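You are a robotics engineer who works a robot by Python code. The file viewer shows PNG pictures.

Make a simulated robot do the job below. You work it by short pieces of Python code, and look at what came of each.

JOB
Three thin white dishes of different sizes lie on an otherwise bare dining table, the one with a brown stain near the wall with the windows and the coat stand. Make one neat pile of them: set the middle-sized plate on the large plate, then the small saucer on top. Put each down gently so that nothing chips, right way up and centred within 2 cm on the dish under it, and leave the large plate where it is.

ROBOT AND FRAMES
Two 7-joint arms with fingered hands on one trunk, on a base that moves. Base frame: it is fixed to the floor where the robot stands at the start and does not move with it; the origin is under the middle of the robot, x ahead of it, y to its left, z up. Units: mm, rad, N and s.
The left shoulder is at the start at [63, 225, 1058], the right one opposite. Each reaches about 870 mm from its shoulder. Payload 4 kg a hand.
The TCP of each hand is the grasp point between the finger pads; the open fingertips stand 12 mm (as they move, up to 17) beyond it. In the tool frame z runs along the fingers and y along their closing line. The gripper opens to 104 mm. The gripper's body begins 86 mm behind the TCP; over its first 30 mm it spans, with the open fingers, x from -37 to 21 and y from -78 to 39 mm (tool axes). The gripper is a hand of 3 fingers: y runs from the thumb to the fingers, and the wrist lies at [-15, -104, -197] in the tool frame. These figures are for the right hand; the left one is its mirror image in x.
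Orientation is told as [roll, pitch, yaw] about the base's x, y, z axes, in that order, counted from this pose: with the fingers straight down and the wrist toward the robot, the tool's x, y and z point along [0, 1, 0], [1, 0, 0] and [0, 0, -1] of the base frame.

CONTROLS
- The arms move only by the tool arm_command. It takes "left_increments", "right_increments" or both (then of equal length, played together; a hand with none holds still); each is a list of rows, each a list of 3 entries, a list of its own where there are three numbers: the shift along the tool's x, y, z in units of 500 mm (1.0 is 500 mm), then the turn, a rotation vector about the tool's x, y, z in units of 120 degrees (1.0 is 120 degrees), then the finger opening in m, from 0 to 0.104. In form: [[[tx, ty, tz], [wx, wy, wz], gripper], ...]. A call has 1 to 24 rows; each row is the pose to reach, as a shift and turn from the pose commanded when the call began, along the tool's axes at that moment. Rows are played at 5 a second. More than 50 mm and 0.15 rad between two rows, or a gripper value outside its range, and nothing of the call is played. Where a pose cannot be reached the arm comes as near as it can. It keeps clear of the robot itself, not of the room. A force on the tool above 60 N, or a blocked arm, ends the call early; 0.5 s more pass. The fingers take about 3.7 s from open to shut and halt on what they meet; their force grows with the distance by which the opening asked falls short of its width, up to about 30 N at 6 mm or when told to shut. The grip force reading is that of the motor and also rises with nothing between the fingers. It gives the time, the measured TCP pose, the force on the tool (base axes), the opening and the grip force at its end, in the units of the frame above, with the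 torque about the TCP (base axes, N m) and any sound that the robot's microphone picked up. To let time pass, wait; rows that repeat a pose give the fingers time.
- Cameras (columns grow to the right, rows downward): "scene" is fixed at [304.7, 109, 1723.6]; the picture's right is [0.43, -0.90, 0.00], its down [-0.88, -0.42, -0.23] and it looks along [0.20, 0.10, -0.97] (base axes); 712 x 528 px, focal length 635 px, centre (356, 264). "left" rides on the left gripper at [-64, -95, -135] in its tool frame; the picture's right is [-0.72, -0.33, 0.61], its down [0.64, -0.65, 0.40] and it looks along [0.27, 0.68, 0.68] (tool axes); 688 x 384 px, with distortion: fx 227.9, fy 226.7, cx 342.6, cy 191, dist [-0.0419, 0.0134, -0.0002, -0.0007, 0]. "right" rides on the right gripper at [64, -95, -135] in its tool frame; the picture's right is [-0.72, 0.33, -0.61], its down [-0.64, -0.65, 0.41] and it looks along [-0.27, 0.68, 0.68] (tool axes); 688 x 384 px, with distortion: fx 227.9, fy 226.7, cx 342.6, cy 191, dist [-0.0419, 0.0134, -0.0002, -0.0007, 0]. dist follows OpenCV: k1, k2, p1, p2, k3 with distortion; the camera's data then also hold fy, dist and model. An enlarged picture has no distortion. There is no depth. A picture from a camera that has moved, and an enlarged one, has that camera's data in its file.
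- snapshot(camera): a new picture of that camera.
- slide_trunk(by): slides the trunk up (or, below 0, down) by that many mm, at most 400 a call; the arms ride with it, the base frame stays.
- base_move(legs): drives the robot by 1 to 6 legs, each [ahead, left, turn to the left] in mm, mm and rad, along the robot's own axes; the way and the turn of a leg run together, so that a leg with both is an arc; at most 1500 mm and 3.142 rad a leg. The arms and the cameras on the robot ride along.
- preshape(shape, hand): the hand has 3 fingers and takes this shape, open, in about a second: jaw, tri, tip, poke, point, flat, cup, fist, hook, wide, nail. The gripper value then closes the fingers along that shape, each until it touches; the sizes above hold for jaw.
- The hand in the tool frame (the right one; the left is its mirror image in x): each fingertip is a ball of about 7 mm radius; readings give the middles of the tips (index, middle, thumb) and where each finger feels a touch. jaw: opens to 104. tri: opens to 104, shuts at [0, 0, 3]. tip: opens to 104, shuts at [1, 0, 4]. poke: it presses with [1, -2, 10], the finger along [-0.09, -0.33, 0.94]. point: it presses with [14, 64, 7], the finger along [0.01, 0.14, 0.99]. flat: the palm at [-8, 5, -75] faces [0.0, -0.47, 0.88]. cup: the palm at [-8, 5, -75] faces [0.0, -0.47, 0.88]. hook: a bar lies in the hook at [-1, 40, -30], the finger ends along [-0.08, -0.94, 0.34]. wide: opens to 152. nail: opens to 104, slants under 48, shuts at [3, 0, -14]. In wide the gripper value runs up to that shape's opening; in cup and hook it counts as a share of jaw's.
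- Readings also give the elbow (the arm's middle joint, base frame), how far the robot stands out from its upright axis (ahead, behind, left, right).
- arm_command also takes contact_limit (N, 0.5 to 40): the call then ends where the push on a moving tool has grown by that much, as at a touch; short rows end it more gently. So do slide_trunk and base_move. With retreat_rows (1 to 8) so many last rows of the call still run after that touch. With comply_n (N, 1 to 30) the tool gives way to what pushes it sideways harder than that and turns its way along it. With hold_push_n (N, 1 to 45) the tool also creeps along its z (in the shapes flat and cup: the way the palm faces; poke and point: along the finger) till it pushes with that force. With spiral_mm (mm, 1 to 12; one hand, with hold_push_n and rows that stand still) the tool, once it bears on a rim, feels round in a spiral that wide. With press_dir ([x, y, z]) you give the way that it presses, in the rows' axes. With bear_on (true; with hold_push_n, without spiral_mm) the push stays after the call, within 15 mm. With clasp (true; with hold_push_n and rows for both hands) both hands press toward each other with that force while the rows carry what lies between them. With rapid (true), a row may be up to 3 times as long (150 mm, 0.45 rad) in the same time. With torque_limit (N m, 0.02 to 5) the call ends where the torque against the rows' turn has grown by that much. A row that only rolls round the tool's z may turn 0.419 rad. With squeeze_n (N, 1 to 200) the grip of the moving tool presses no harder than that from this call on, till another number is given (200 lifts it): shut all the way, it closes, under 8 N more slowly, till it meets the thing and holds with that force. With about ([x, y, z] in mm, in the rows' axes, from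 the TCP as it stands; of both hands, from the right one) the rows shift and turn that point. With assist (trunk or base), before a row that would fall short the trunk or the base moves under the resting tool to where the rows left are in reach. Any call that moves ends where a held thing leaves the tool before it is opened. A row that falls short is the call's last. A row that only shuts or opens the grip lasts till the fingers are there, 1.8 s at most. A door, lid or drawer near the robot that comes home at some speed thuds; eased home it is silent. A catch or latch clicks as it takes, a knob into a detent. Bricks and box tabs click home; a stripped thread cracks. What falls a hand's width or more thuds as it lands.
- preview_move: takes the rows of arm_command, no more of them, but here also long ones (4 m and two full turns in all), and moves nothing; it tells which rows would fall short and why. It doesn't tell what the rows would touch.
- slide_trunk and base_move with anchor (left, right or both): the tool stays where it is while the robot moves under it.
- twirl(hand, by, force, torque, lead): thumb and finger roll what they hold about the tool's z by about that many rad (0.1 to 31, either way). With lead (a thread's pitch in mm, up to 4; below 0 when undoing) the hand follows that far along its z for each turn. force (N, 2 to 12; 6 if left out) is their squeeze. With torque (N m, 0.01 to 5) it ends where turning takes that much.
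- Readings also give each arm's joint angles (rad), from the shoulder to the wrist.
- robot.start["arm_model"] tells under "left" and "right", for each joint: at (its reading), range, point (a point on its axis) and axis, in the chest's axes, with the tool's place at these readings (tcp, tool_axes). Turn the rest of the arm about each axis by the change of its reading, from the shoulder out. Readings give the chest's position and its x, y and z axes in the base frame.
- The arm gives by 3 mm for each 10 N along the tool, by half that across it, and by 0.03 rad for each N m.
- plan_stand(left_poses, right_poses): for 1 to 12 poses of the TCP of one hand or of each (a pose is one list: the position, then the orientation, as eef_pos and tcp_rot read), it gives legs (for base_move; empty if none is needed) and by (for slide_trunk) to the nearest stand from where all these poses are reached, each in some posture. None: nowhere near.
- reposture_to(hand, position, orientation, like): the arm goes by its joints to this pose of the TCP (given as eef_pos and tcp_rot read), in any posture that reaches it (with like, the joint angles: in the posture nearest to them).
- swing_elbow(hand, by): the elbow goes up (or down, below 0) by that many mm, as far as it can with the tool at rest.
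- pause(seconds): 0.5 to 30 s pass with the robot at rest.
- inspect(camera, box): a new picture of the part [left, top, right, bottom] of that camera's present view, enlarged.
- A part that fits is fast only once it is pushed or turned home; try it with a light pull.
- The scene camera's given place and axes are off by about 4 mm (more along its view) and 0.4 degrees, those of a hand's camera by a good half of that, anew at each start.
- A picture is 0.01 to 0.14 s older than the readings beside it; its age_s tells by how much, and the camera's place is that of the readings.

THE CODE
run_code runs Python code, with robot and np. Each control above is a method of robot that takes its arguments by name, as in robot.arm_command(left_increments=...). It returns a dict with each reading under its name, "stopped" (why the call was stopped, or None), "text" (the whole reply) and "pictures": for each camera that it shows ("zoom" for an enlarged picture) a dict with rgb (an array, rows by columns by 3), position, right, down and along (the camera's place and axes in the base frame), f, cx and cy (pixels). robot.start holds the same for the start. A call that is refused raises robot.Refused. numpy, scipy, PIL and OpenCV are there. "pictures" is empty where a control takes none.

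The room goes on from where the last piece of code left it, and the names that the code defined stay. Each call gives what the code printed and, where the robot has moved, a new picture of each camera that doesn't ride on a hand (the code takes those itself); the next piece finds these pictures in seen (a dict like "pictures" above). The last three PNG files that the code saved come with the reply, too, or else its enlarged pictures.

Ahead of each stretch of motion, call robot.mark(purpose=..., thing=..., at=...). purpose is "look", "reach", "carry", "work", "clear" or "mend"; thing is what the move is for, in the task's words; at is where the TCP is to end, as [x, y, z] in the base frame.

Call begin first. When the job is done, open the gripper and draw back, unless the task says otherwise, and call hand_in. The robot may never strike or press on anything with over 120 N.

Request:
begin()

```text
The code runs in /workdir/runs/start0.
time: 0.0
left_eef_pos: [377.3, 455.9, 977.7]
left_tcp_rot: [-0.002, 0.003, -0.001]
left_ft_force: [-0.2, -1.3, -0.2]
left_torque: [0.02, -0.01, -0.01]
left_finger_gap: 103.5
left_finger_force: 0.0
left_shape: jaw
left_fingertips: [[-5.3, 58.1, 2.7], [11.3, 58.8, 3.7], [-0.4, -59.4, 2.3]]
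left_joint angles: [-0.351, 1.253, 0.939, 2.204, 1.461, -1.597, 0.3]
left_elbow: [22.2, 535.4, 983.0]
right_eef_pos: [609.7, -39.5, 1037.8]
right_tcp_rot: [-0.003, 0.002, 0.001]
right_ft_force: [-0.7, -0.5, 0.7]
right_torque: [0.01, 0.01, 0.02]
right_finger_gap: 103.5
right_finger_force: 0.1
right_shape: jaw
right_fingertips: [[5.9, 58.1, 3.1], [-10.9, 59.2, 4.4], [0.4, -58.7, 1.7]]
right_joint angles: [1.283, 0.433, -0.445, 1.665, 0.649, -2.012, 0.843]
right_elbow: [403.5, -264.6, 1017.7]
trunk travel left (down, up): [-471.0, 469.0]
robot x, y, heading: [3.1, 1.4, -0.004]
stands out: [686.0, 305.0, 601.0, 338.0]
chest position: [1.5, 1.3, 1055.0]
chest axes: [[1.0, 0.0, -0.0021], [0.0, 1.0, -0.0017], [0.0021, 0.0017, 1.0]]
at 0 s; pictures: scene
```

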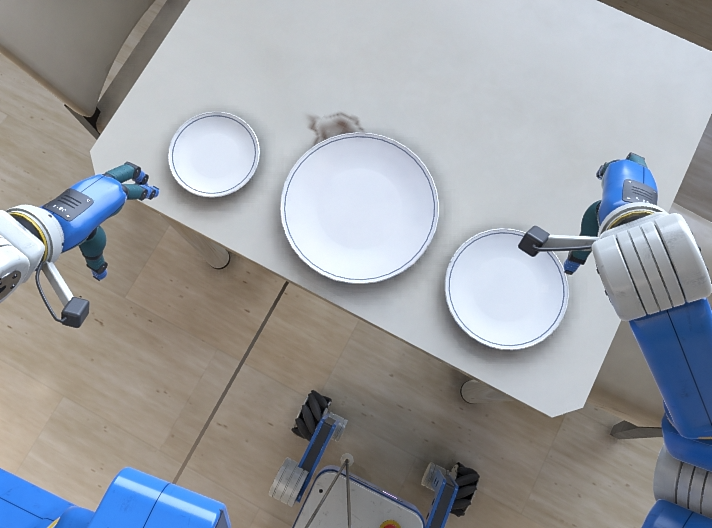

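```python
from PIL import Image
import json
s=robot.start
print(s.keys())
print({k:v for k,v in s['pictures']['scene'].items() if k!='rgb'})
print(s['arm_model'])
P={}
for c in ['scene','left','right']:
    r=robot.snapshot(camera=c)
    p=r['pictures'][c]; P[c]=p
    print(c,{k:v for k,v in p.items() if k!='rgb'})
    Image.fromarray(p['rgb']).resize((p['rgb'].shape[1]*2,p['rgb'].shape[0]*2),Image.LANCZOS).save(f'{c}0.png')
```

```text
dict_keys(['stopped', 'text', 'time', 'left_eef_pos', 'left_tcp_rot', 'left_ft_force', 'left_torque', 'left_finger_gap', 'left_finger_force', 'left_shape', 'left_fingertips', 'left_joint angles', 'left_elbow', 'right_eef_pos', 'right_tcp_rot', 'right_ft_force', 'right_torque', 'right_finger_gap', 'right_finger_force', 'right_shape', 'right_fingertips', 'right_joint angles', 'right_elbow', 'trunk travel left (down, up)', 'robot x, y, heading', 'stands out', 'chest position', 'chest axes', 'pictures', 'arm_model'])
{'position': array([ 304.7,  109. , 1723.6]), 'right': array([ 0.4338, -0.901 ,  0.    ]), 'down': array([-0.8775, -0.4225, -0.227 ]), 'along': array([ 0.2045,  0.0985, -0.9739]), 'f': 635.3, 'cx': 356.0, 'cy': 264.0, 'age_s': 0.075}
{'left': {'at': [-0.35064, 1.25262, 0.93916, 2.20505, 1.46136, -1.59663, 0.29967], 'range': [[-1.15192, 2.96706], [-0.40143, 2.56563], [-2.56563, 2.56563], [0.03491, 2.51327], [-2.86234, 2.86234], [-2.00713, 2.00713], [-3.00197, 3.00197]], 'point': [[67.8, 153.2, 1.3], [60.7, 222.8, 2.6], [41.6, 313.0, -24.1], [20.6, 533.2, -70.2], [106.0, 531.3, -6.3], [268.2, 466.8, 123.6], [301.4, 466.9, 79.8]], 'axis': [[0.0006, -0.9548, -0.2972], [0.9398, 0.1021, -0.326], [0.1985, -0.9399, 0.2778], [0.5943, -0.11, -0.7967], [-0.7454, 0.2966, -0.597], [-0.2352, -0.955, -0.1807], [-0.6042, -0.002, 0.7968]], 'slides':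 [False, False, False, False, False, False, False], 'tcp': [373.2, 452.2, -73.3], 'tool_axes': [[0.0, 1.0, 0.0024], [1.0, 0.0, 0.003], [0.003, 0.0024, -1.0]]}, 'right': {'at': [1.28229, 0.43284, -0.44454, 1.66435, 0.65014, -2.01289, 0.84369], 'range': [[-1.15192, 2.96706], [-0.40143, 2.56563], [-2.56563, 2.56563], [0.03491, 2.51327], [-2.86234, 2.86234], [-2.00713, 2.00713], [-3.00197, 3.00197]], 'point': [[67.8, -156.8, 0.7], [87.6, -222.5, 14.8], [178.9, -242.6, -7.2], [401.1, -269.8, -37.8], [452.9, -205.3, 29.6], [500.8, -58.7, 183.1], [534.0, -58.6, 139.3]], 'axis': [[-0.0006, -0.9559, 0.2938], [-0.2826, -0.2817, -0.9169], [0.9507, -0.2096, -0.2287], [0.0062, -0.7242, 0.6896], [0.22, 0.6737, 0.7055], [0.5954, -0.6656, 0.45], [0.6044, 0.002, -0.7967]], 'slides': [False, False, False, False, False, False, False], 'tcp': [605.8, -43.1, -13.8], 'tool_axes': [[-0.0002, 1.0, 0.0024], [1.0, 0.0002, 0.0032], [0.0032, 0.0024, -1.0]]}}
scene {'position': array([ 304.7,  109. , 1723.6]), 'right': array([ 0.4338, -0.901 ,  0.    ]), 'down': array([-0.8775, -0.4225, -0.227 ]), 'along': array([ 0.2045,  0.0985, -0.9739]), 'f': 635.3, 'cx': 356.0, 'cy': 264.0, 'age_s': 0.075}
left {'position': array([ 282.9,  391.8, 1114.5]), 'right': array([-0.3289, -0.7196, -0.6115]), 'down': array([-0.6525,  0.6413, -0.4037]), 'along': array([ 0.6826,  0.2663, -0.6805]), 'f': 227.9, 'cx': 342.6, 'cy': 191.0, 'fy': 226.7, 'dist': array([-0.0419,  0.0134, -0.0002, -0.0007,  0.    ]), 'model': 'radial', 'age_s': 0.029}
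right {'position': array([ 515.5,   25.1, 1174. ]), 'right': array([ 0.3264, -0.7188,  0.6138]), 'down': array([-0.6534, -0.6409, -0.4028]), 'along': array([ 0.683 , -0.2696, -0.6788]), 'f': 227.9, 'cx': 342.6, 'cy': 191.0, 'fy': 226.7, 'dist': array([-0.0419,  0.0134, -0.0002, -0.0007,  0.    ]), 'model': 'radial', 'age_s': 0.015}
at 0 s; pictures: scene0.png, left0.png, right0.png
```

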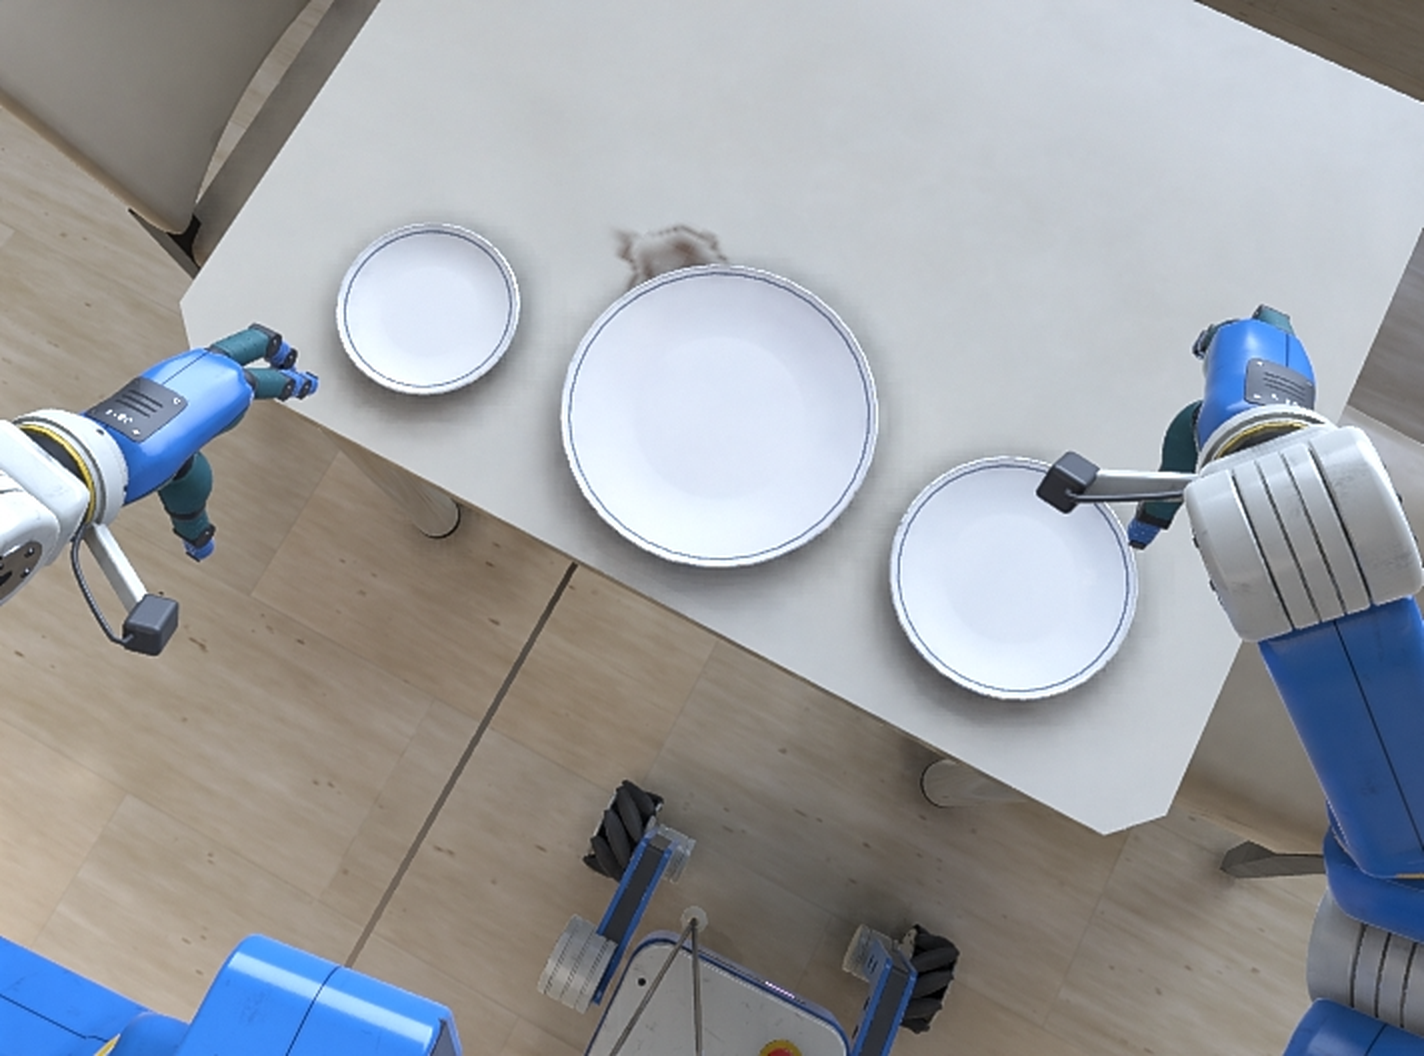

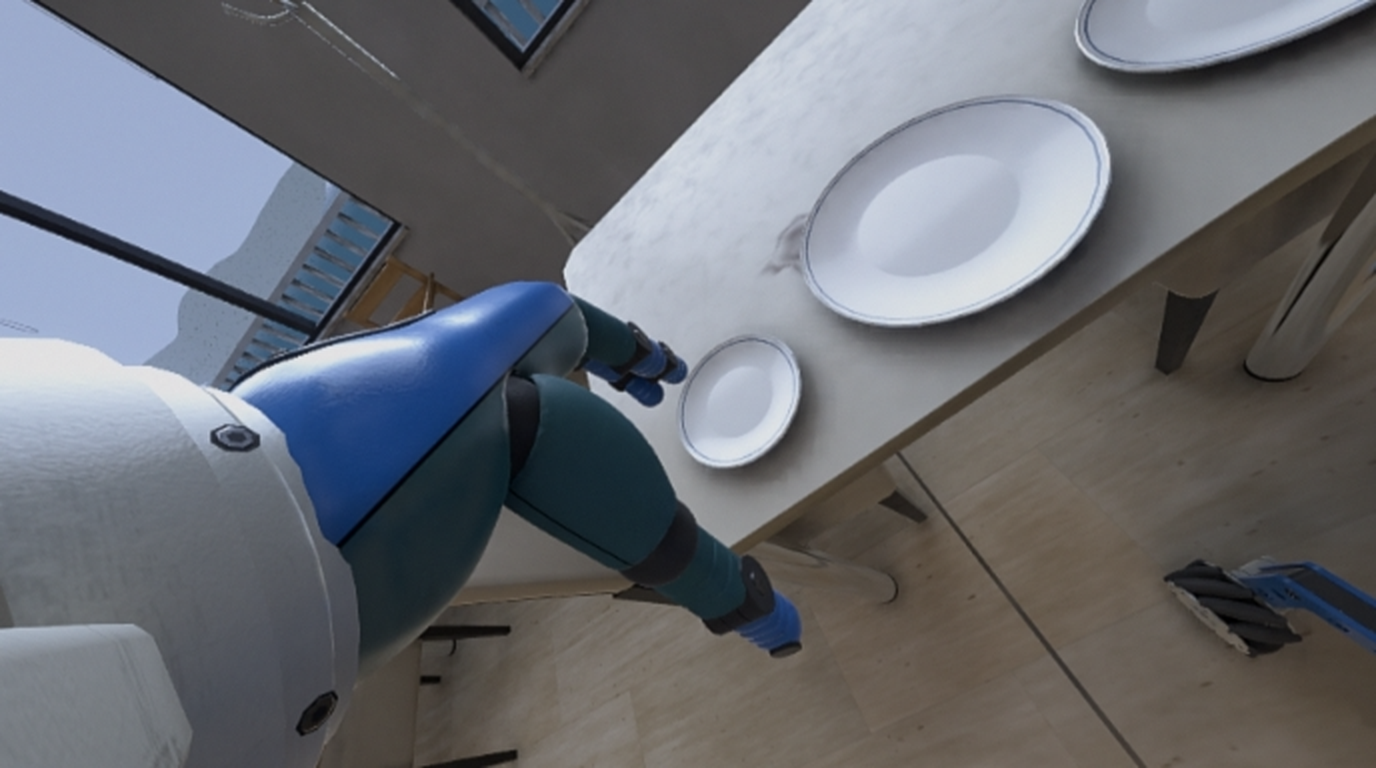

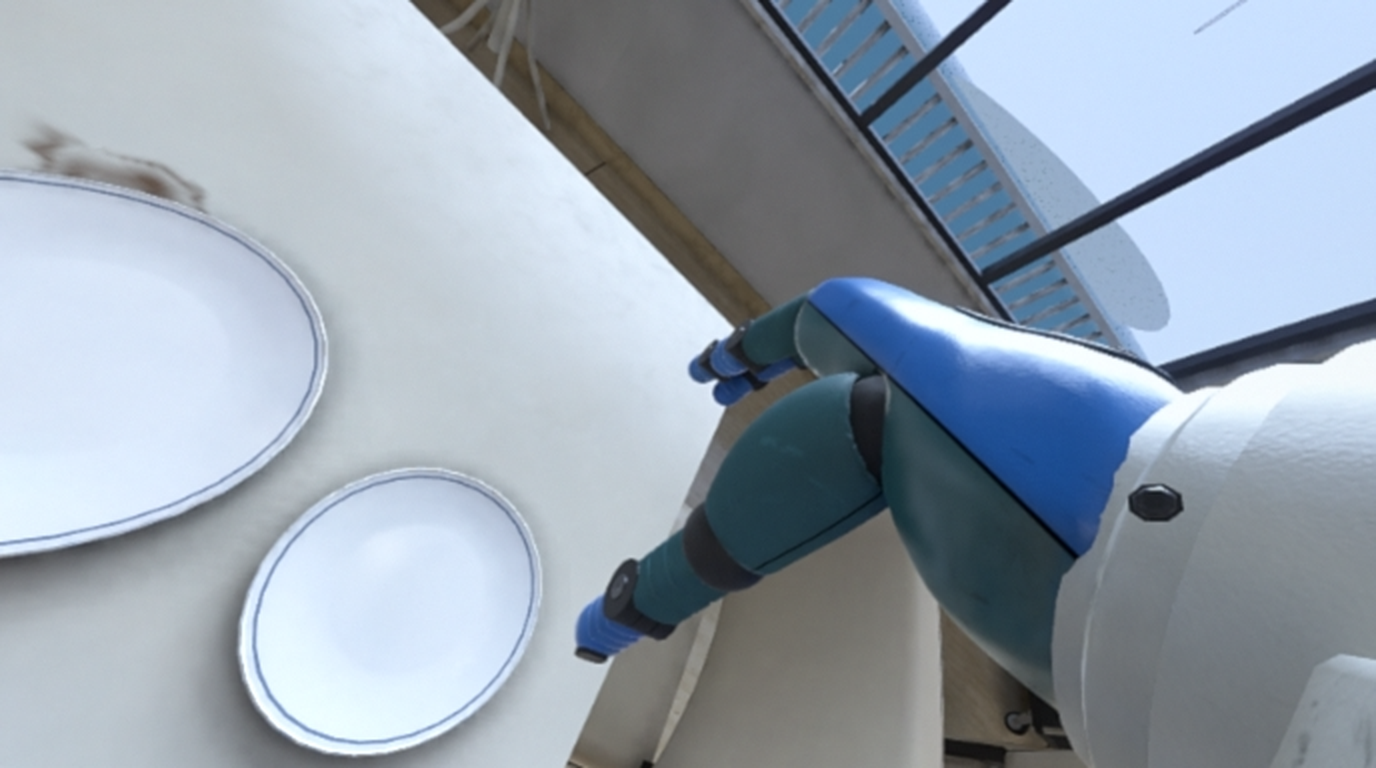

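```python
Z={}
def zoom(name,cam,box):
    r=robot.inspect(camera=cam,box=box); p=r['pictures']['zoom']; Z[name]=p
    Image.fromarray(p['rgb']).save(name+'.png')
    print(name,p['rgb'].shape,{k:v for k,v in p.items() if k!='rgb'})
    return p
zoom('s_S','scene',[155,100,275,210])
zoom('s_L','scene',[270,120,450,295])
zoom('s_M','scene',[435,218,580,360])
```

```text
s_S (528, 712, 3) {'position': array([ 304.7,  109. , 1723.6]), 'right': array([ 0.4338, -0.901 ,  0.    ]), 'down': array([-0.8775, -0.4225, -0.227 ]), 'along': array([ 0.2045,  0.0985, -0.9739]), 'f': 3049.4, 'cx': 1032.8, 'cy': 787.2, 'age_s': 0.075}
s_L (528, 712, 3) {'position': array([ 304.7,  109. , 1723.6]), 'right': array([ 0.4338, -0.901 ,  0.    ]), 'down': array([-0.8775, -0.4225, -0.227 ]), 'along': array([ 0.2045,  0.0985, -0.9739]), 'f': 1916.7, 'cx': 343.9, 'cy': 434.5, 'age_s': 0.075}
s_M (528, 712, 3) {'position': array([ 304.7,  109. , 1723.6]), 'right': array([ 0.4338, -0.901 ,  0.    ]), 'down': array([-0.8775, -0.4225, -0.227 ]), 'along': array([ 0.2045,  0.0985, -0.9739]), 'f': 2362.2, 'cx': -207.3, 'cy': 171.0, 'age_s': 0.075}
at 0 s; pictures: s_S.png, s_L.png, s_M.png
```

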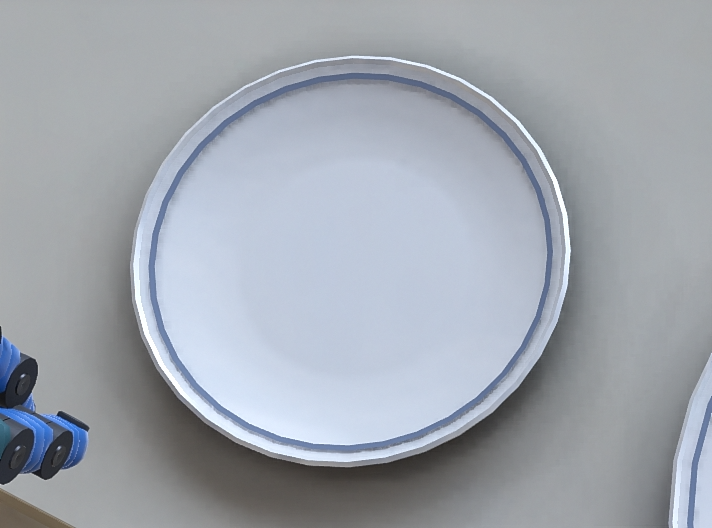

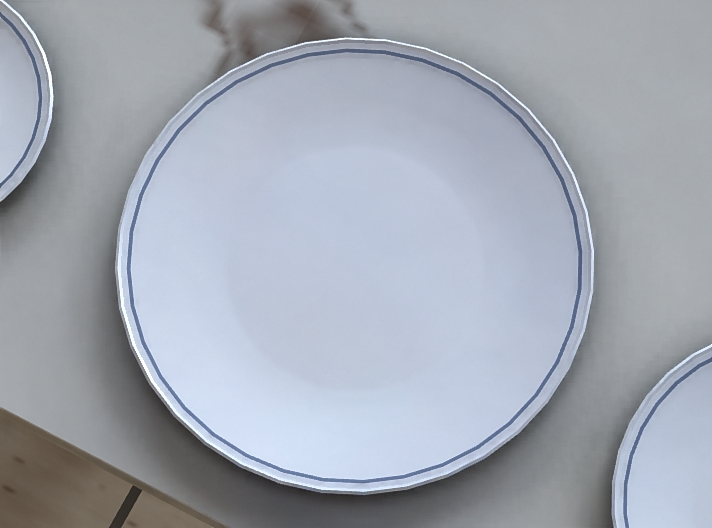

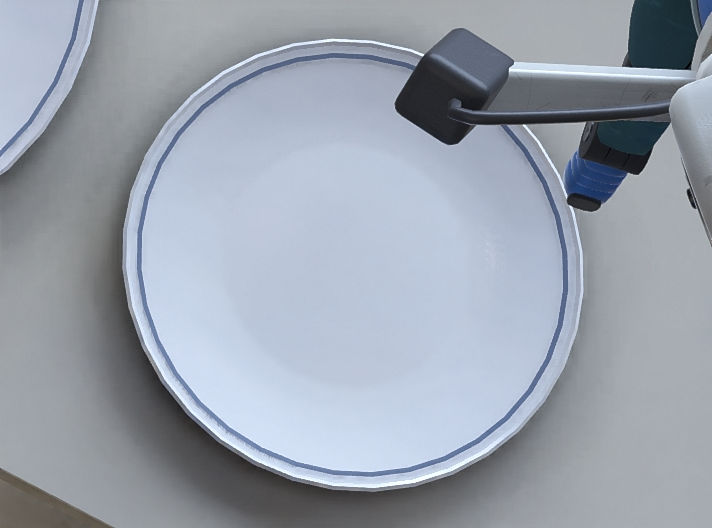

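```python
zoom('l_S','left',[325,155,415,245])
zoom('l_L','left',[390,35,570,175])
zoom('r_M','right',[105,220,285,384])
```

```text
l_S (382, 688, 3) {'position': array([ 282.9,  391.8, 1114.5]), 'right': array([-0.3289, -0.7196, -0.6115]), 'down': array([-0.6525,  0.6413, -0.4037]), 'along': array([ 0.6826,  0.2663, -0.6805]), 'f': 956.3, 'cx': 227.9, 'cy': 152.6, 'age_s': 0.029}
l_L (382, 688, 3) {'position': array([ 282.9,  391.8, 1114.5]), 'right': array([-0.3289, -0.7196, -0.6115]), 'down': array([-0.6525,  0.6413, -0.4037]), 'along': array([ 0.6826,  0.2663, -0.6805]), 'f': 595.8, 'cx': -26.1, 'cy': 424.2, 'age_s': 0.029}
r_M (382, 688, 3) {'position': array([ 515.5,   25.1, 1174. ]), 'right': array([ 0.3264, -0.7188,  0.6138]), 'down': array([-0.6534, -0.6409, -0.4028]), 'along': array([ 0.683 , -0.2696, -0.6788]), 'f': 509.4, 'cx': 682.2, 'cy': -65.4, 'age_s': 0.015}
at 0 s; pictures: l_S.png, l_L.png, r_M.png
```

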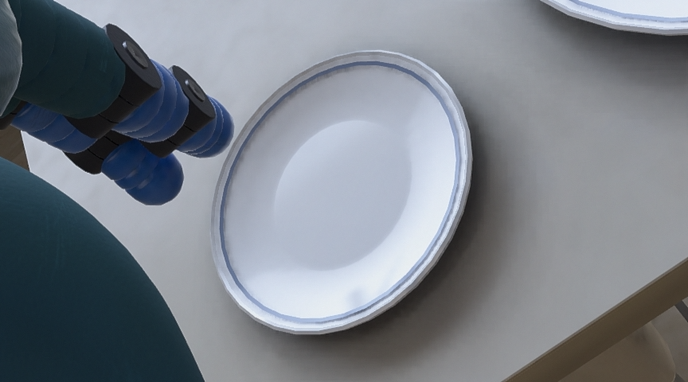

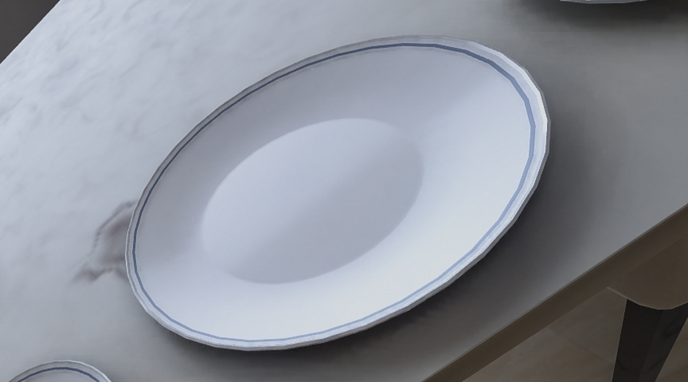

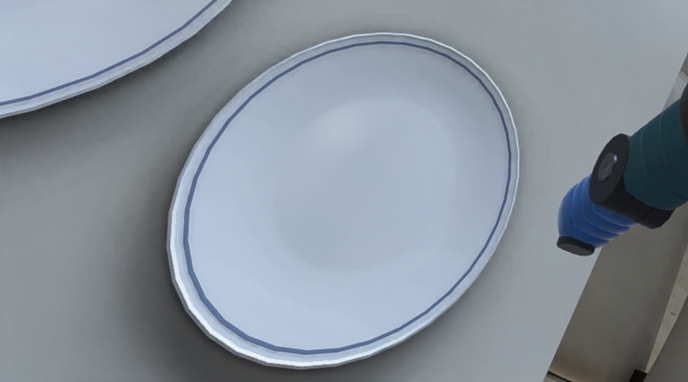

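```python
import cv2
from scipy.optimize import least_squares
from scipy import ndimage as ndi
zoom('r_L','right',[0,60,190,290])
zoom('l_M','left',[525,0,688,60])
def ray(p,uv):
    uv=np.atleast_2d(np.array(uv,float))
    if 'dist' in p:
        K=np.array([[p['f'],0,p['cx']],[0,p['fy'],p['cy']],[0,0,1]])
        n=cv2.undistortPoints(uv.reshape(-1,1,2),K,np.array(p['dist'])).reshape(-1,2)
    else:
        n=np.c_[(uv[:,0]-p['cx'])/p['f'],(uv[:,1]-p['cy'])/p.get('fy',p['f'])]
    return n[:,:1]*p['right']+n[:,1:]*p['down']+p['along']
def onz(p,uv,z):
    d=ray(p,uv); t=(z-p['position'][2])/d[:,2]
    return p['position']+d*t[:,None]
def proj(p,X):
    X=np.atleast_2d(X)-p['position']
    x=X@p['right']/(X@p['along']); y=X@p['down']/(X@p['along'])
    if 'dist' in p:
        k1,k2,p1,p2,k3=p['dist']; r2=x*x+y*y; g=1+k1*r2+k2*r2*r2
        x,y=x*g+2*p1*x*y+p2*(r2+2*x*x), y*g+p1*(r2+2*y*y)+2*p2*x*y
    return np.c_[p['cx']+p['f']*x,p['cy']+p.get('fy',p['f'])*y]
def tri(ps,uvs):
    A=np.zeros((3,3));b=np.zeros(3)
    for p,uv in zip(ps,uvs):
        d=ray(p,uv)[0];d/=np.linalg.norm(d);M=np.eye(3)-np.outer(d,d);A+=M;b+=M@p['position']
    X=np.linalg.solve(A,b)
    return X,[np.round(proj(p,X)[0]-uv,1) for p,uv in zip(ps,uvs)]
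def circ(c,r,z,n=120):
    a=np.linspace(0,2*np.pi,n,endpoint=False)
    return np.c_[c[0]+r*np.cos(a),c[1]+r*np.sin(a),np.full(n,z)]
# ring seeds by hand
seeds={'s_S':[(355,76),(549,250),(350,448),(152,275),(480,115),(215,137),(480,398),(205,395)],
's_L':[(355,51),(581,260),(355,481),(129,270),(500,103),(200,108),(510,420),(200,430)],
's_M':[(340,56),(566,280),(360,474),(140,260),(200,110),(505,420),(210,412),(530,165)],
'l_S':[(365,63),(458,155),(310,322),(222,220),(270,105),(400,277),(250,296),(435,90)],
'l_L':[(420,44),(532,130),(250,341),(133,255),(250,100),(420,287),(500,215),(170,318)],
'r_M':[(385,42),(510,160),(310,352),(186,240),(250,100),(440,292),(220,320),(480,80)]}
def ringpts(p,seed,w=5):
    e=cv2.fitEllipse(np.array(seed,np.float32)); (cx,cy),(a,b),th=e; th=np.radians(th)
    im=p['rgb'].astype(float); g=ndi.gaussian_filter(im[...,0]/(im[...,2]+1),0.8)
    out=[]
    for t in np.linspace(0,2*np.pi,180,endpoint=False):
        R=np.array([[np.cos(th),-np.sin(th)],[np.sin(th),np.cos(th)]])
        q=np.array([cx,cy])+R@np.array([a/2*np.cos(t),b/2*np.sin(t)])
        n=R@np.array([np.cos(t)/a,np.sin(t)/b]); n/=np.linalg.norm(n)
        s_=np.arange(-w,w+.01,.25); pts=q+s_[:,None]*n
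        v=ndi.map_coordinates(g,[pts[:,1],pts[:,0]],order=1)
        i=v.argmin()
        if 2<i<len(s_)-3 and min(v[0],v[-1])-v[i]>0.03:
            ww=np.clip((min(v[0],v[-1])+v[i])/2-v,0,None); out.append((pts*ww[:,None]).sum(0)/ww.sum())
    return np.array(out)
RP={k:ringpts(Z[k],v,7) for k,v in seeds.items()}
def fitc(X):
    A=np.c_[2*X[:,0],2*X[:,1],np.ones(len(X))]; s_=np.linalg.lstsq(A,(X[:,:2]**2).sum(1),rcond=None)[0]
    c=s_[:2]; r=np.sqrt(s_[2]+c@c)
    f=least_squares(lambda v:np.linalg.norm(X[:,:2]-v[:2],axis=1)-v[2],[*c,r],loss='soft_l1',f_scale=0.3)
    return f.x,np.std(f.fun)
for k in RP:
    print(k,len(RP[k]))
    for z in (740,760,780,800): print('  ',z,*[np.round(a,1) for a in fitc(onz(Z[k],RP[k],z))])
for ks in (['s_S','l_S'],['s_L','l_L'],['s_M','r_M']):
    f=least_squares(lambda v:np.concatenate([np.linalg.norm(onz(Z[k],RP[k],v[2])[:,:2]-v[:2],axis=1)-v[3] for k in ks]),[*fitc(onz(Z[ks[0]],RP[ks[0]],770))[0][:2],770,80],loss='soft_l1')
    print(ks,f.x.round(1),np.std(f.fun))
```

```text
r_L (382, 688, 3) {'position': array([ 515.5,   25.1, 1174. ]), 'right': array([ 0.3264, -0.7188,  0.6138]), 'down': array([-0.6534, -0.6409, -0.4028]), 'along': array([ 0.683 , -0.2696, -0.6788]), 'f': 365.1, 'cx': 585.8, 'cy': 217.4, 'age_s': 0.015}
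l_M (382, 688, 3) {'position': array([ 282.9,  391.8, 1114.5]), 'right': array([-0.3289, -0.7196, -0.6115]), 'down': array([-0.6525,  0.6413, -0.4037]), 'along': array([ 0.6826,  0.2663, -0.6805]), 'f': 959.1, 'cx': -792.2, 'cy': 855.0, 'age_s': 0.029}
s_S 180
   740 [577.9 501.9  68.6] 0.1
   760 [572.3 493.9  67.2] 0.1
   780 [566.8 485.9  65.8] 0.1
   800 [561.2 477.9  64.4] 0.1
s_L 180
   740 [600.7 245.4 121.4] 0.1
   760 [594.6 242.6 119. ] 0.1
   780 [588.6 239.8 116.5] 0.1
   800 [582.6 237.1 114. ] 0.1
s_M 169
   740 [579.  -21.8  90.2] 0.4
   760 [573.4 -19.1  88.4] 0.4
   780 [567.9 -16.5  86.5] 0.4
   800 [562.3 -13.8  84.7] 0.4
l_S 180
   740 [591.  496.2  71.3] 0.2
   760 [574.5 490.6  67.5] 0.2
   780 [558.1 485.1  63.7] 0.2
   800 [541.6 479.5  59.9] 0.2
l_L 180
   740 [618.  226.6 127.4] 0.2
   760 [600.1 235.4 120.6] 0.2
   780 [582.2 244.2 113.8] 0.2
   800 [564.3 253.  107. ] 0.2
r_M 180
   740 [577.  -24.4  93.5] 0.1
   760 [574.2 -22.1  89.2] 0.1
   780 [571.3 -19.8  84.9] 0.1
   800 [568.5 -17.6  80.6] 0.1
['s_S', 'l_S'] [570.6 490.6 765.   66.8] 0.9812357097423975
['s_L', 'l_L'] [591.2 240.6 770.5 117.4] 0.5802732722299103
['s_M', 'r_M'] [573.9 -20.6 759.9  88.8] 1.2188124933491138
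at 0 s; pictures: r_L.png, l_M.png
```

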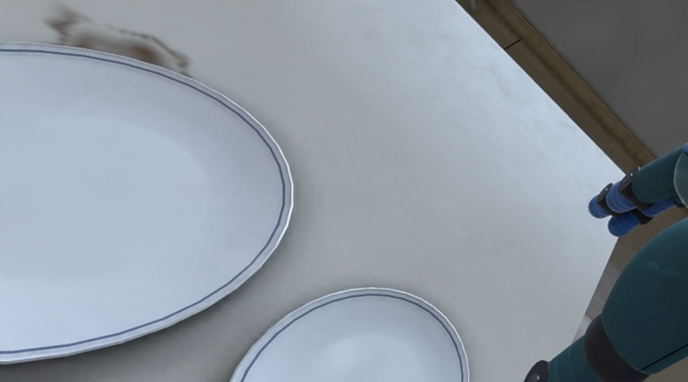

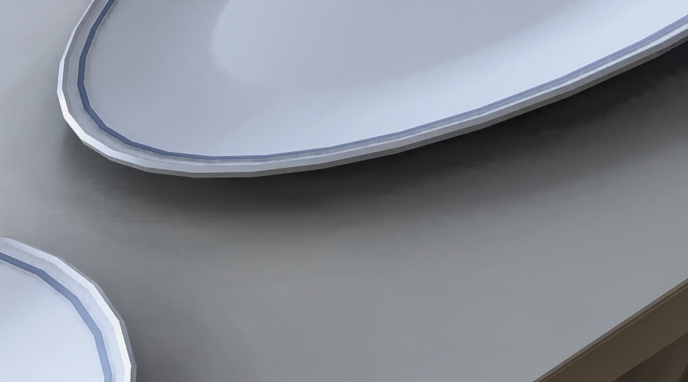

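```python
zoom('s_st','scene',[280,85,400,174])
zoom('l_st','left',[350,95,450,151])
zoom('r_st','right',[0,50,120,117])
```

```text
s_st (528, 712, 3) {'position': array([ 304.7,  109. , 1723.6]), 'right': array([ 0.4338, -0.901 ,  0.    ]), 'down': array([-0.8775, -0.4225, -0.227 ]), 'along': array([ 0.2045,  0.0985, -0.9739]), 'f': 3768.9, 'cx': 450.9, 'cy': 1061.9, 'age_s': 0.075}
l_st (382, 688, 3) {'position': array([ 282.9,  391.8, 1114.5]), 'right': array([-0.3289, -0.7196, -0.6115]), 'down': array([-0.6525,  0.6413, -0.4037]), 'along': array([ 0.6826,  0.2663, -0.6805]), 'f': 1508.7, 'cx': -42.0, 'cy': 648.9, 'age_s': 0.029}
r_st (382, 688, 3) {'position': array([ 515.5,   25.1, 1174. ]), 'right': array([ 0.3264, -0.7188,  0.6138]), 'down': array([-0.6534, -0.6409, -0.4028]), 'along': array([ 0.683 , -0.2696, -0.6788]), 'f': 1236.6, 'cx': 1912.5, 'cy': 793.2, 'age_s': 0.015}
at 0 s; pictures: s_st.png, l_st.png, r_st.png
```

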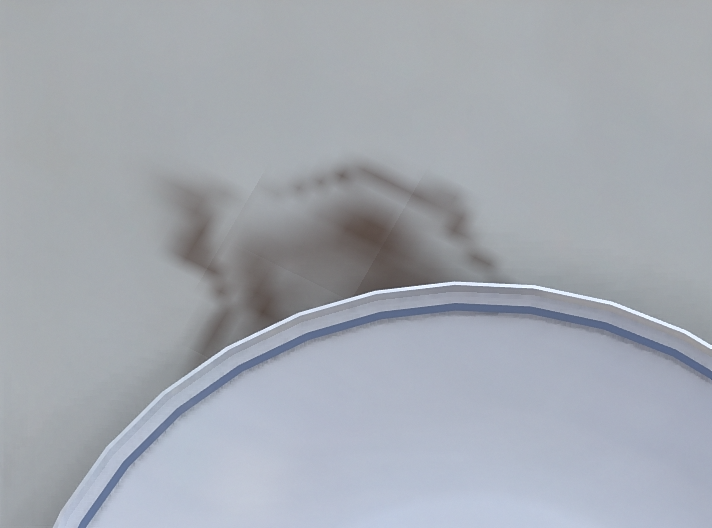

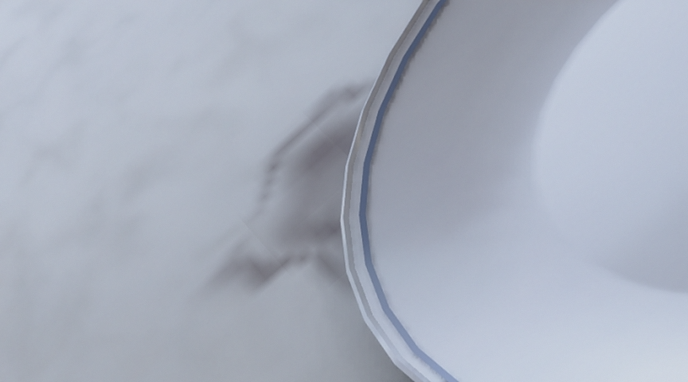

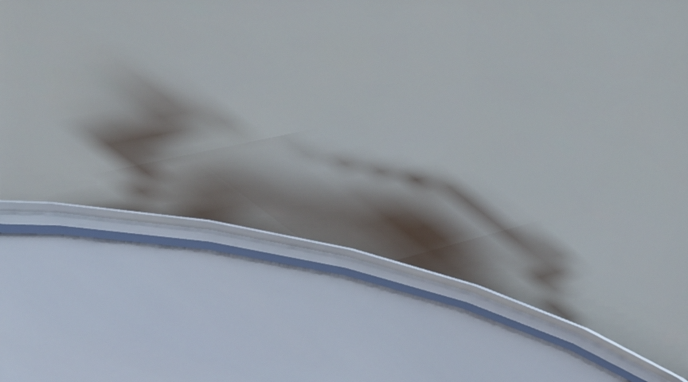

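```python
from scipy.spatial.transform import Rotation as Rot
def ringpts2(p,c,r,z,w=7,thr=0.03):
    im=p['rgb'].astype(float); g=ndi.gaussian_filter(im[...,0]/(im[...,2]+1),0.8)
    Q=proj(p,circ(c,r,z,180)); T=np.roll(Q,-1,0)-np.roll(Q,1,0); out=[]
    H,W=g.shape
    for q,t in zip(Q,T):
        if not(w<q[0]<W-w-1 and w<q[1]<H-w-3): continue
        n=np.array([t[1],-t[0]]); n/=np.linalg.norm(n)
        s_=np.arange(-w,w+.01,.25); pts=q+s_[:,None]*n
        v=ndi.map_coordinates(g,[pts[:,1],pts[:,0]],order=1); i=v.argmin()
        if 4<i<len(s_)-5 and min(v[0],v[-1])-v[i]>thr:
            ww=np.clip((min(v[0],v[-1])+v[i])/2-v,0,None); out.append((pts*ww[:,None]).sum(0)/ww.sum())
    return np.array(out)
RP['r_L']=ringpts2(Z['r_L'],[592,240],117.6,768,8)
RP['l_M']=ringpts2(Z['l_M'],[574,-21],88.5,766,14)
print(len(RP['r_L']),len(RP['l_M']))
for k in ('r_L','l_M'):
    for z in (750,760,770,780): print(k,z,*[np.round(a,1) for a in fitc(onz(Z[k],RP[k],z))])
ST=[{'s_st':(343,176),'r_st':(417,179),'l_st':(272,168)},{'s_st':(322,182),'r_st':(380,171),'l_st':(268,183)},{'s_st':(221,291),'r_st':(142,190),'l_st':(303,260)}]
for d in ST: print(tri([Z[k] for k in d],[np.array(v) for v in d.values()]))
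def adj(p,e):
    R=Rot.from_rotvec(e[3:]).as_matrix(); q=dict(p); q['position']=p['position']+e[:3]
    for k in('right','down','along'): q[k]=R@p[k]
    return q
ci={'s':0,'l':1,'r':2}; di={'S':0,'L':1,'M':2}
def res(v):
    E=v[:18].reshape(3,6); D=v[18:30].reshape(3,4); zt=v[30]; S=v[31:].reshape(-1,2)
    o=[E[0,:3]/3,E[0,3:]/0.005,E[1,:3]/1.8,E[1,3:]/0.003,E[2,:3]/1.8,E[2,3:]/0.003]
    for k in RP:
        p=adj(Z[k],E[ci[k[0]]]); d=D[di[k[2]]]
        o.append((np.linalg.norm(onz(p,RP[k],d[2])[:,:2]-d[:2],axis=1)-d[3])/1.0)
    for d,xy in zip(ST,S):
        for k,uv in d.items():
            o.append((onz(adj(Z[k],E[ci[k[0]]]),uv,zt)[0,:2]-xy)/1.0)
    return np.concatenate(o)
v0=np.r_[np.zeros(18),570.6,490.6,765,66.8,591,240,770,117.4,574,-20,764,88.5,745,[720,330]*3]
f=least_squares(res,v0,loss='soft_l1',x_scale='jac')
np.set_printoptions(suppress=True,linewidth=150)
E=f.x[:18].reshape(3,6); print(E.round(4)); print(f.x[18:30].reshape(3,4).round(1)); print(f.x[30:].round(1))
cov=np.linalg.inv(f.jac.T@f.jac); print(np.sqrt(np.diag(cov))[18:31].round(1)); print(f.fun[-18:].round(1), f.fun[:18].round(1))
```

```text
103 68
r_L 750 [596.8 249.6 124.1] 0.1
r_L 760 [594.9 244.3 121.2] 0.1
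r_L 770 [592.9 239.  118.3] 0.1
r_L 780 [591.  233.7 115.4] 0.1
l_M 750 [584.2 -37.2  91.5] 0.1
l_M 760 [575.9 -25.5  89. ] 0.1
l_M 770 [567.6 -13.7  86.5] 0.1
l_M 780 [559.4  -1.9  84. ] 0.1
(array([727.80007044, 345.13149768, 747.84763017]), [array([ 4. , -1.3]), array([-5.2,  2.4]), array([-3. ,  0.5])])
(array([723.33674716, 349.751637  , 747.85836812]), [array([ 3.3, -0.7]), array([-4.2,  2.6]), array([-3.2,  0.3])])
(array([681.42822004, 360.34812704, 747.69267707]), [array([ 4.1, -0.1]), array([-5.2,  3.1]), array([-4.4,  0.5])])
[[ 0.6893 -2.7828  0.1832  0.      0.0006  0.    ]
 [-0.2912 -0.0466  1.4756 -0.0002  0.0021  0.0002]
 [ 0.0457  0.867  -1.627  -0.0016  0.0024 -0.001 ]]
[[571.5 489.9 763.2  67. ]
 [592.2 238.7 768.5 117.9]
 [572.3 -21.3 764.3  87.9]]
[746.8 727.6 344.  723.2 348.6 681.2 359.2]
[1.8 1.9 3.1 0.3 1.8 1.5 3.  0.5 1.8 1.9 3.  0.4 3.2]
[-0.2 -0.5  0.3  0.3 -0.   0.1  0.  -0.6  0.1  0.4 -0.2  0.1  0.1 -0.3  0.4  0.4 -0.5 -0.1] [ 0.2 -0.9  0.1  0.   0.1  0.  -0.2 -0.   0.8 -0.1  0.7  0.1  0.   0.5 -0.9 -0.5  0.8 -0.3]
at 0 s; pictures: none, as the robot has not moved
```

```python
D0=f.x[18:30].reshape(3,4).copy(); ZT=f.x[30]
A={k:adj(Z[k],E[ci[k[0]]]) for k in Z}
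zoom('l_M2','left',[530,5,590,45]); zoom('l_S2','left',[345,200,405,240]); zoom('r_M2','right',[110,320,210,384])
for k in ('l_M2','l_S2','r_M2'):
    A[k]=adj(Z[k],E[ci[k[0]]])
    Image.fromarray(Z[k]['rgb']).resize((1376,764),Image.LANCZOS).save(k+'.png')
```

```text
l_M2 (382, 688, 3) {'position': array([ 282.9,  391.8, 1114.5]), 'right': array([-0.3289, -0.7196, -0.6115]), 'down': array([-0.6525,  0.6413, -0.4037]), 'along': array([ 0.6826,  0.2663, -0.6805]), 'f': 2082.9, 'cx': -1712.7, 'cy': 1767.1, 'age_s': 0.029}
l_S2 (382, 688, 3) {'position': array([ 282.9,  391.8, 1114.5]), 'right': array([-0.3289, -0.7196, -0.6115]), 'down': array([-0.6525,  0.6413, -0.4037]), 'along': array([ 0.6826,  0.2663, -0.6805]), 'f': 2152.5, 'cx': 36.4, 'cy': -85.6, 'age_s': 0.029}
r_M2 (382, 688, 3) {'position': array([ 515.5,   25.1, 1174. ]), 'right': array([ 0.3264, -0.7188,  0.6138]), 'down': array([-0.6534, -0.6409, -0.4028]), 'along': array([ 0.683 , -0.2696, -0.6788]), 'f': 1284.6, 'cx': 1401.8, 'cy': -747.8, 'age_s': 0.015}
at 0 s; pictures: l_M2.png, l_S2.png, r_M2.png
```

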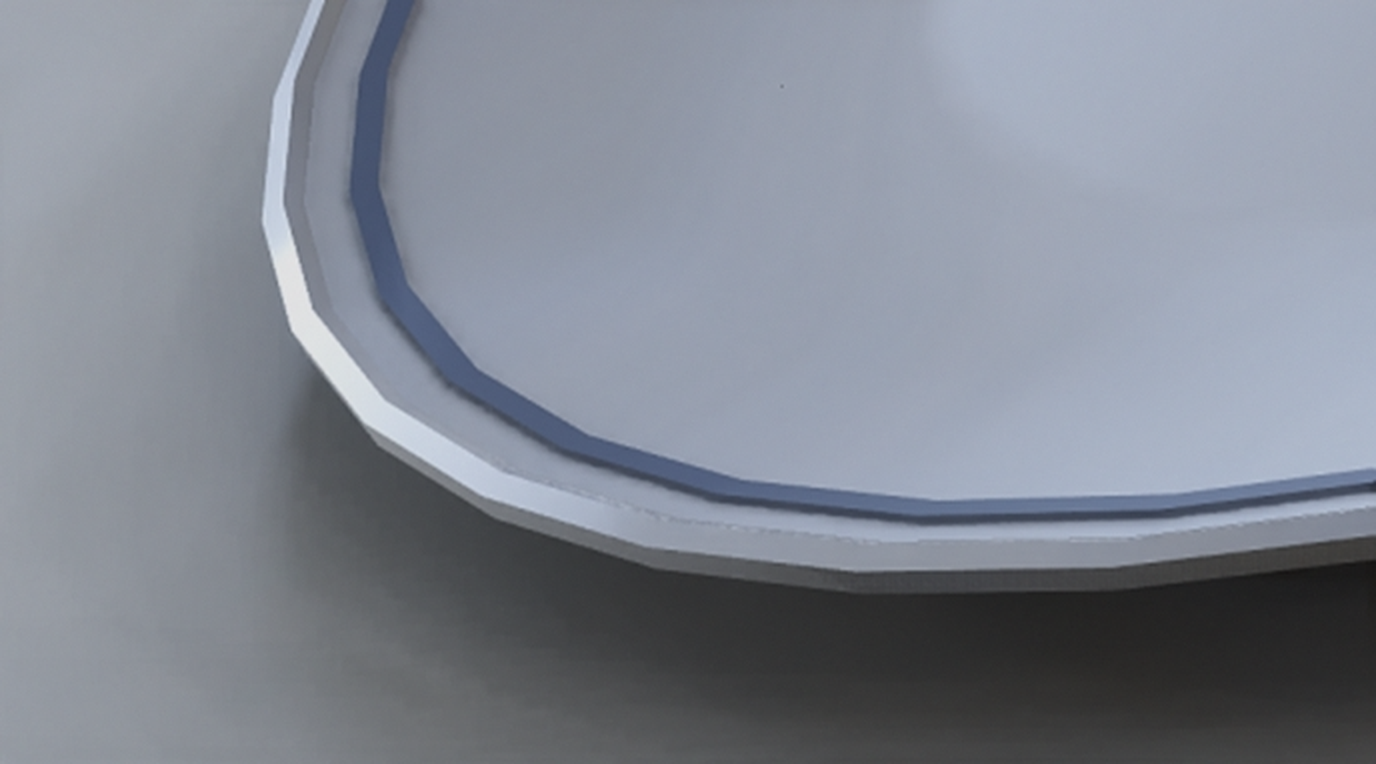

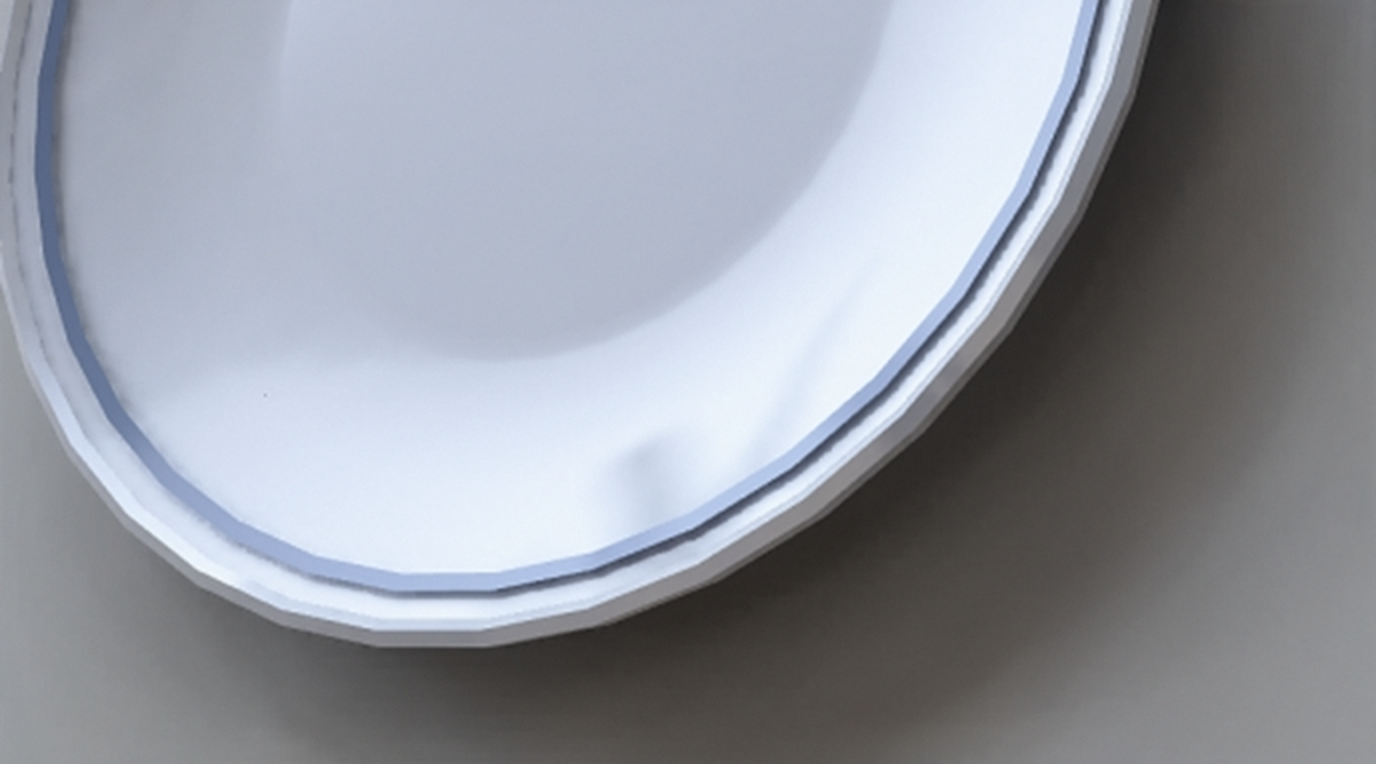

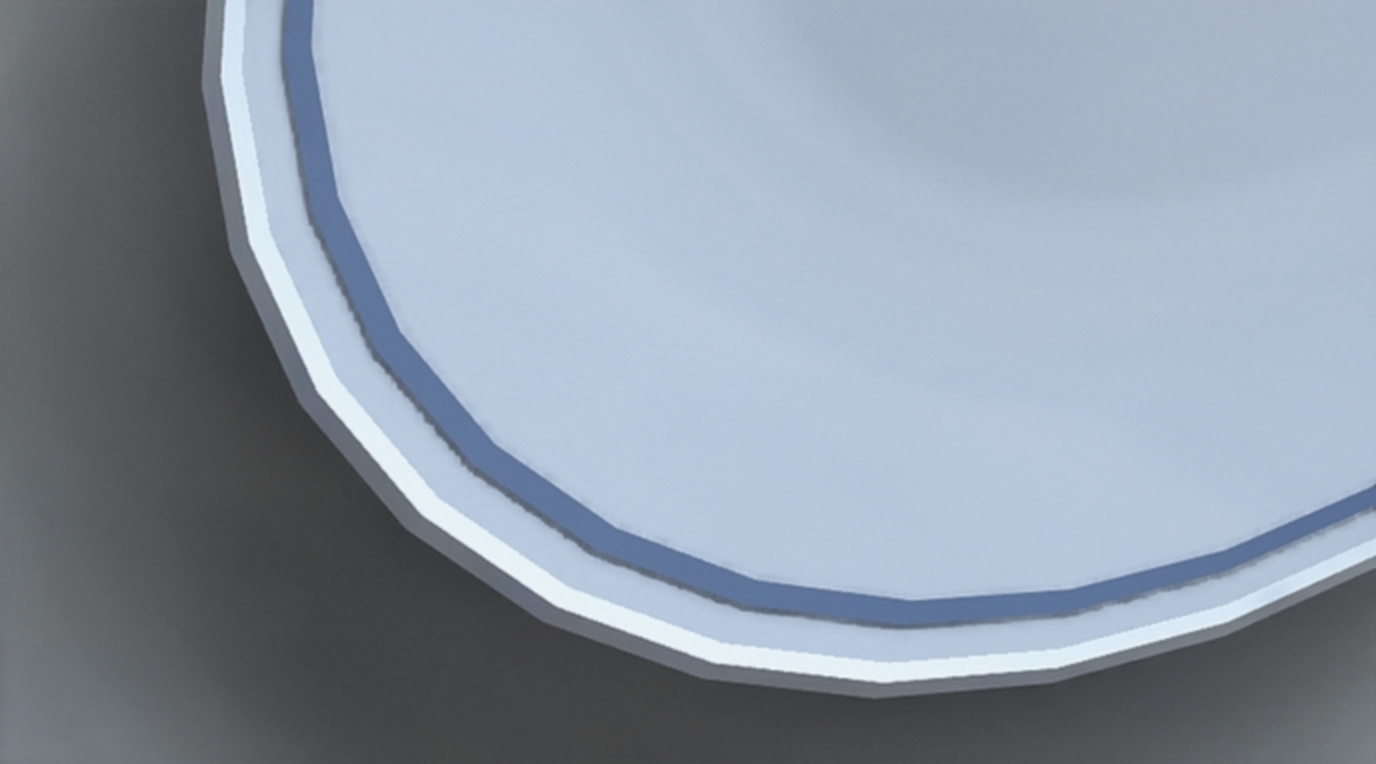

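```python
def fitrz(dish,obs):
    c=D0[di[dish]]
    f=least_squares(lambda v:np.concatenate([np.linalg.norm(onz(A[k],pts,v[1])[:,:2]-c[:2],axis=1)-v[0] for k,pts in obs.items()]),[c[3],c[2]])
    return f.x.round(1),f.fun.round(1)
print('S floor',fitrz('S',{'l_S':[(360,120),(411,175),(320,270),(274,215),(300,153),(385,237)]}))
print('L floor',fitrz('L',{'l_L':[(350,118),(422,170),(275,284),(201,232),(260,150),(370,248)],'s_L':[(355,146),(485,265),(355,390),(229,270)]}))
print('M floor',fitrz('M',{'r_M':[(385,97),(345,270),(275,205)],'s_M':[(345,142),(345,386),(225,265)],'l_M':[(212,40),(235,80),(222,8)]}))
print('S outer',fitrz('S',{'s_S':[(355,56),(570,250),(350,467),(131,275)],'l_S':[(365,50),(472,155),(310,335),(211,225)]}))
print('M outer',fitrz('M',{'s_M':[(340,39),(583,280),(360,491),(123,260)],'r_M':[(385,32),(519,160),(310,368),(167,240)]}))
print('L outer',fitrz('L',{'s_L':[(355,38),(594,260),(355,494),(116,270)],'l_L':[(420,35),(550,130),(250,351),(125,255)]}))
# bead vertices
h=lambda a:np.array(a)/2
print('M bead top',fitrz('M',{'l_M2':h([(293,93),(284,204),(313,310),(390,402),(505,472),(668,520),(865,543)]),'r_M2':h([(242,72),(270,235),(338,380),(440,500),(570,590),(722,643),(888,662),(1060,650)])}))
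print('M bead outer',fitrz('M',{'l_M2':h([(273,100),(262,216),(292,328),(367,428),(487,498),(648,548),(850,571),(1120,567)]),'r_M2':h([(221,76),(250,243),(318,392),(422,515),(556,606),(712,662),(884,682),(1058,668)])}))
print('M bead low',fitrz('M',{'l_M2':h([(380,447),(497,518),(655,569),(855,593),(1115,589)]),'r_M2':h([(202,85),(230,252),(299,402),(408,528),(545,620),(702,678),(878,698),(1055,682)])}))
# table edges
ps=adj(P['scene'],E[0])
print(onz(ps,[(90,151),(95,175),(552,417),(583,408),(712,100),(190,0),(598,0),(712,51)],ZT).round(0))
```

```text
S floor (array([ 38.9, 754.2]), array([ 0.5,  0.1,  1. ,  0.6, -1.2, -1. ]))
L floor (array([ 67.7, 757.1]), array([ 0.8,  0.3,  0.4,  0.5, -1.1, -0.6,  0.1,  1.5, -0.4, -1.6]))
M floor (array([ 51.1, 756.5]), array([ 0.3, -0.5, -0.8,  1.2,  0.2, -0.1, -0.5,  0.4, -0.2]))
S outer (array([ 73.9, 763.4]), array([ 0.3,  0. ,  0.1, -0.2,  0.4, -0.1, -0.1, -0.5]))
M outer (array([ 94.8, 765.8]), array([-0.1,  0.1,  0.3, -0.1,  0.1, -0. , -0.1, -0.1]))
L outer (array([125. , 768.5]), array([ 0. ,  0.3, -0.2, -0.5,  0.1, -0.3,  0.4,  0.1]))
M bead top (array([ 92.7, 764.9]), array([ 0.9,  0.8,  0.6,  0.3,  0.1, -0.1, -0.3, -0.6, -0.4, -0.4, -0.3, -0.2, -0.2, -0.2, -0. ]))
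M bead outer (array([ 94.3, 764. ]), array([ 1. ,  0.7,  0.4,  0.5,  0.1,  0.1, -0.2, -0.2, -0.6, -0.6, -0.4, -0.3, -0.3, -0.2, -0.1,  0.1]))
M bead low (array([ 95.4, 763.4]), array([-0.5, -0.3,  0.1,  0.2,  0.2, -0.2, -0.1, -0.1, -0.1, -0.1,  0.2,  0.3,  0.4]))
[[ 492.  683.  747.]
 [ 459.  654.  747.]
 [ 425. -161.  747.]
 [ 458. -198.  747.]
 [1024. -211.  747.]
 [ 811.  672.  747.]
 [1120.   30.  747.]
 [1112. -182.  747.]]
at 0 s; pictures: none, as the robot has not moved
```

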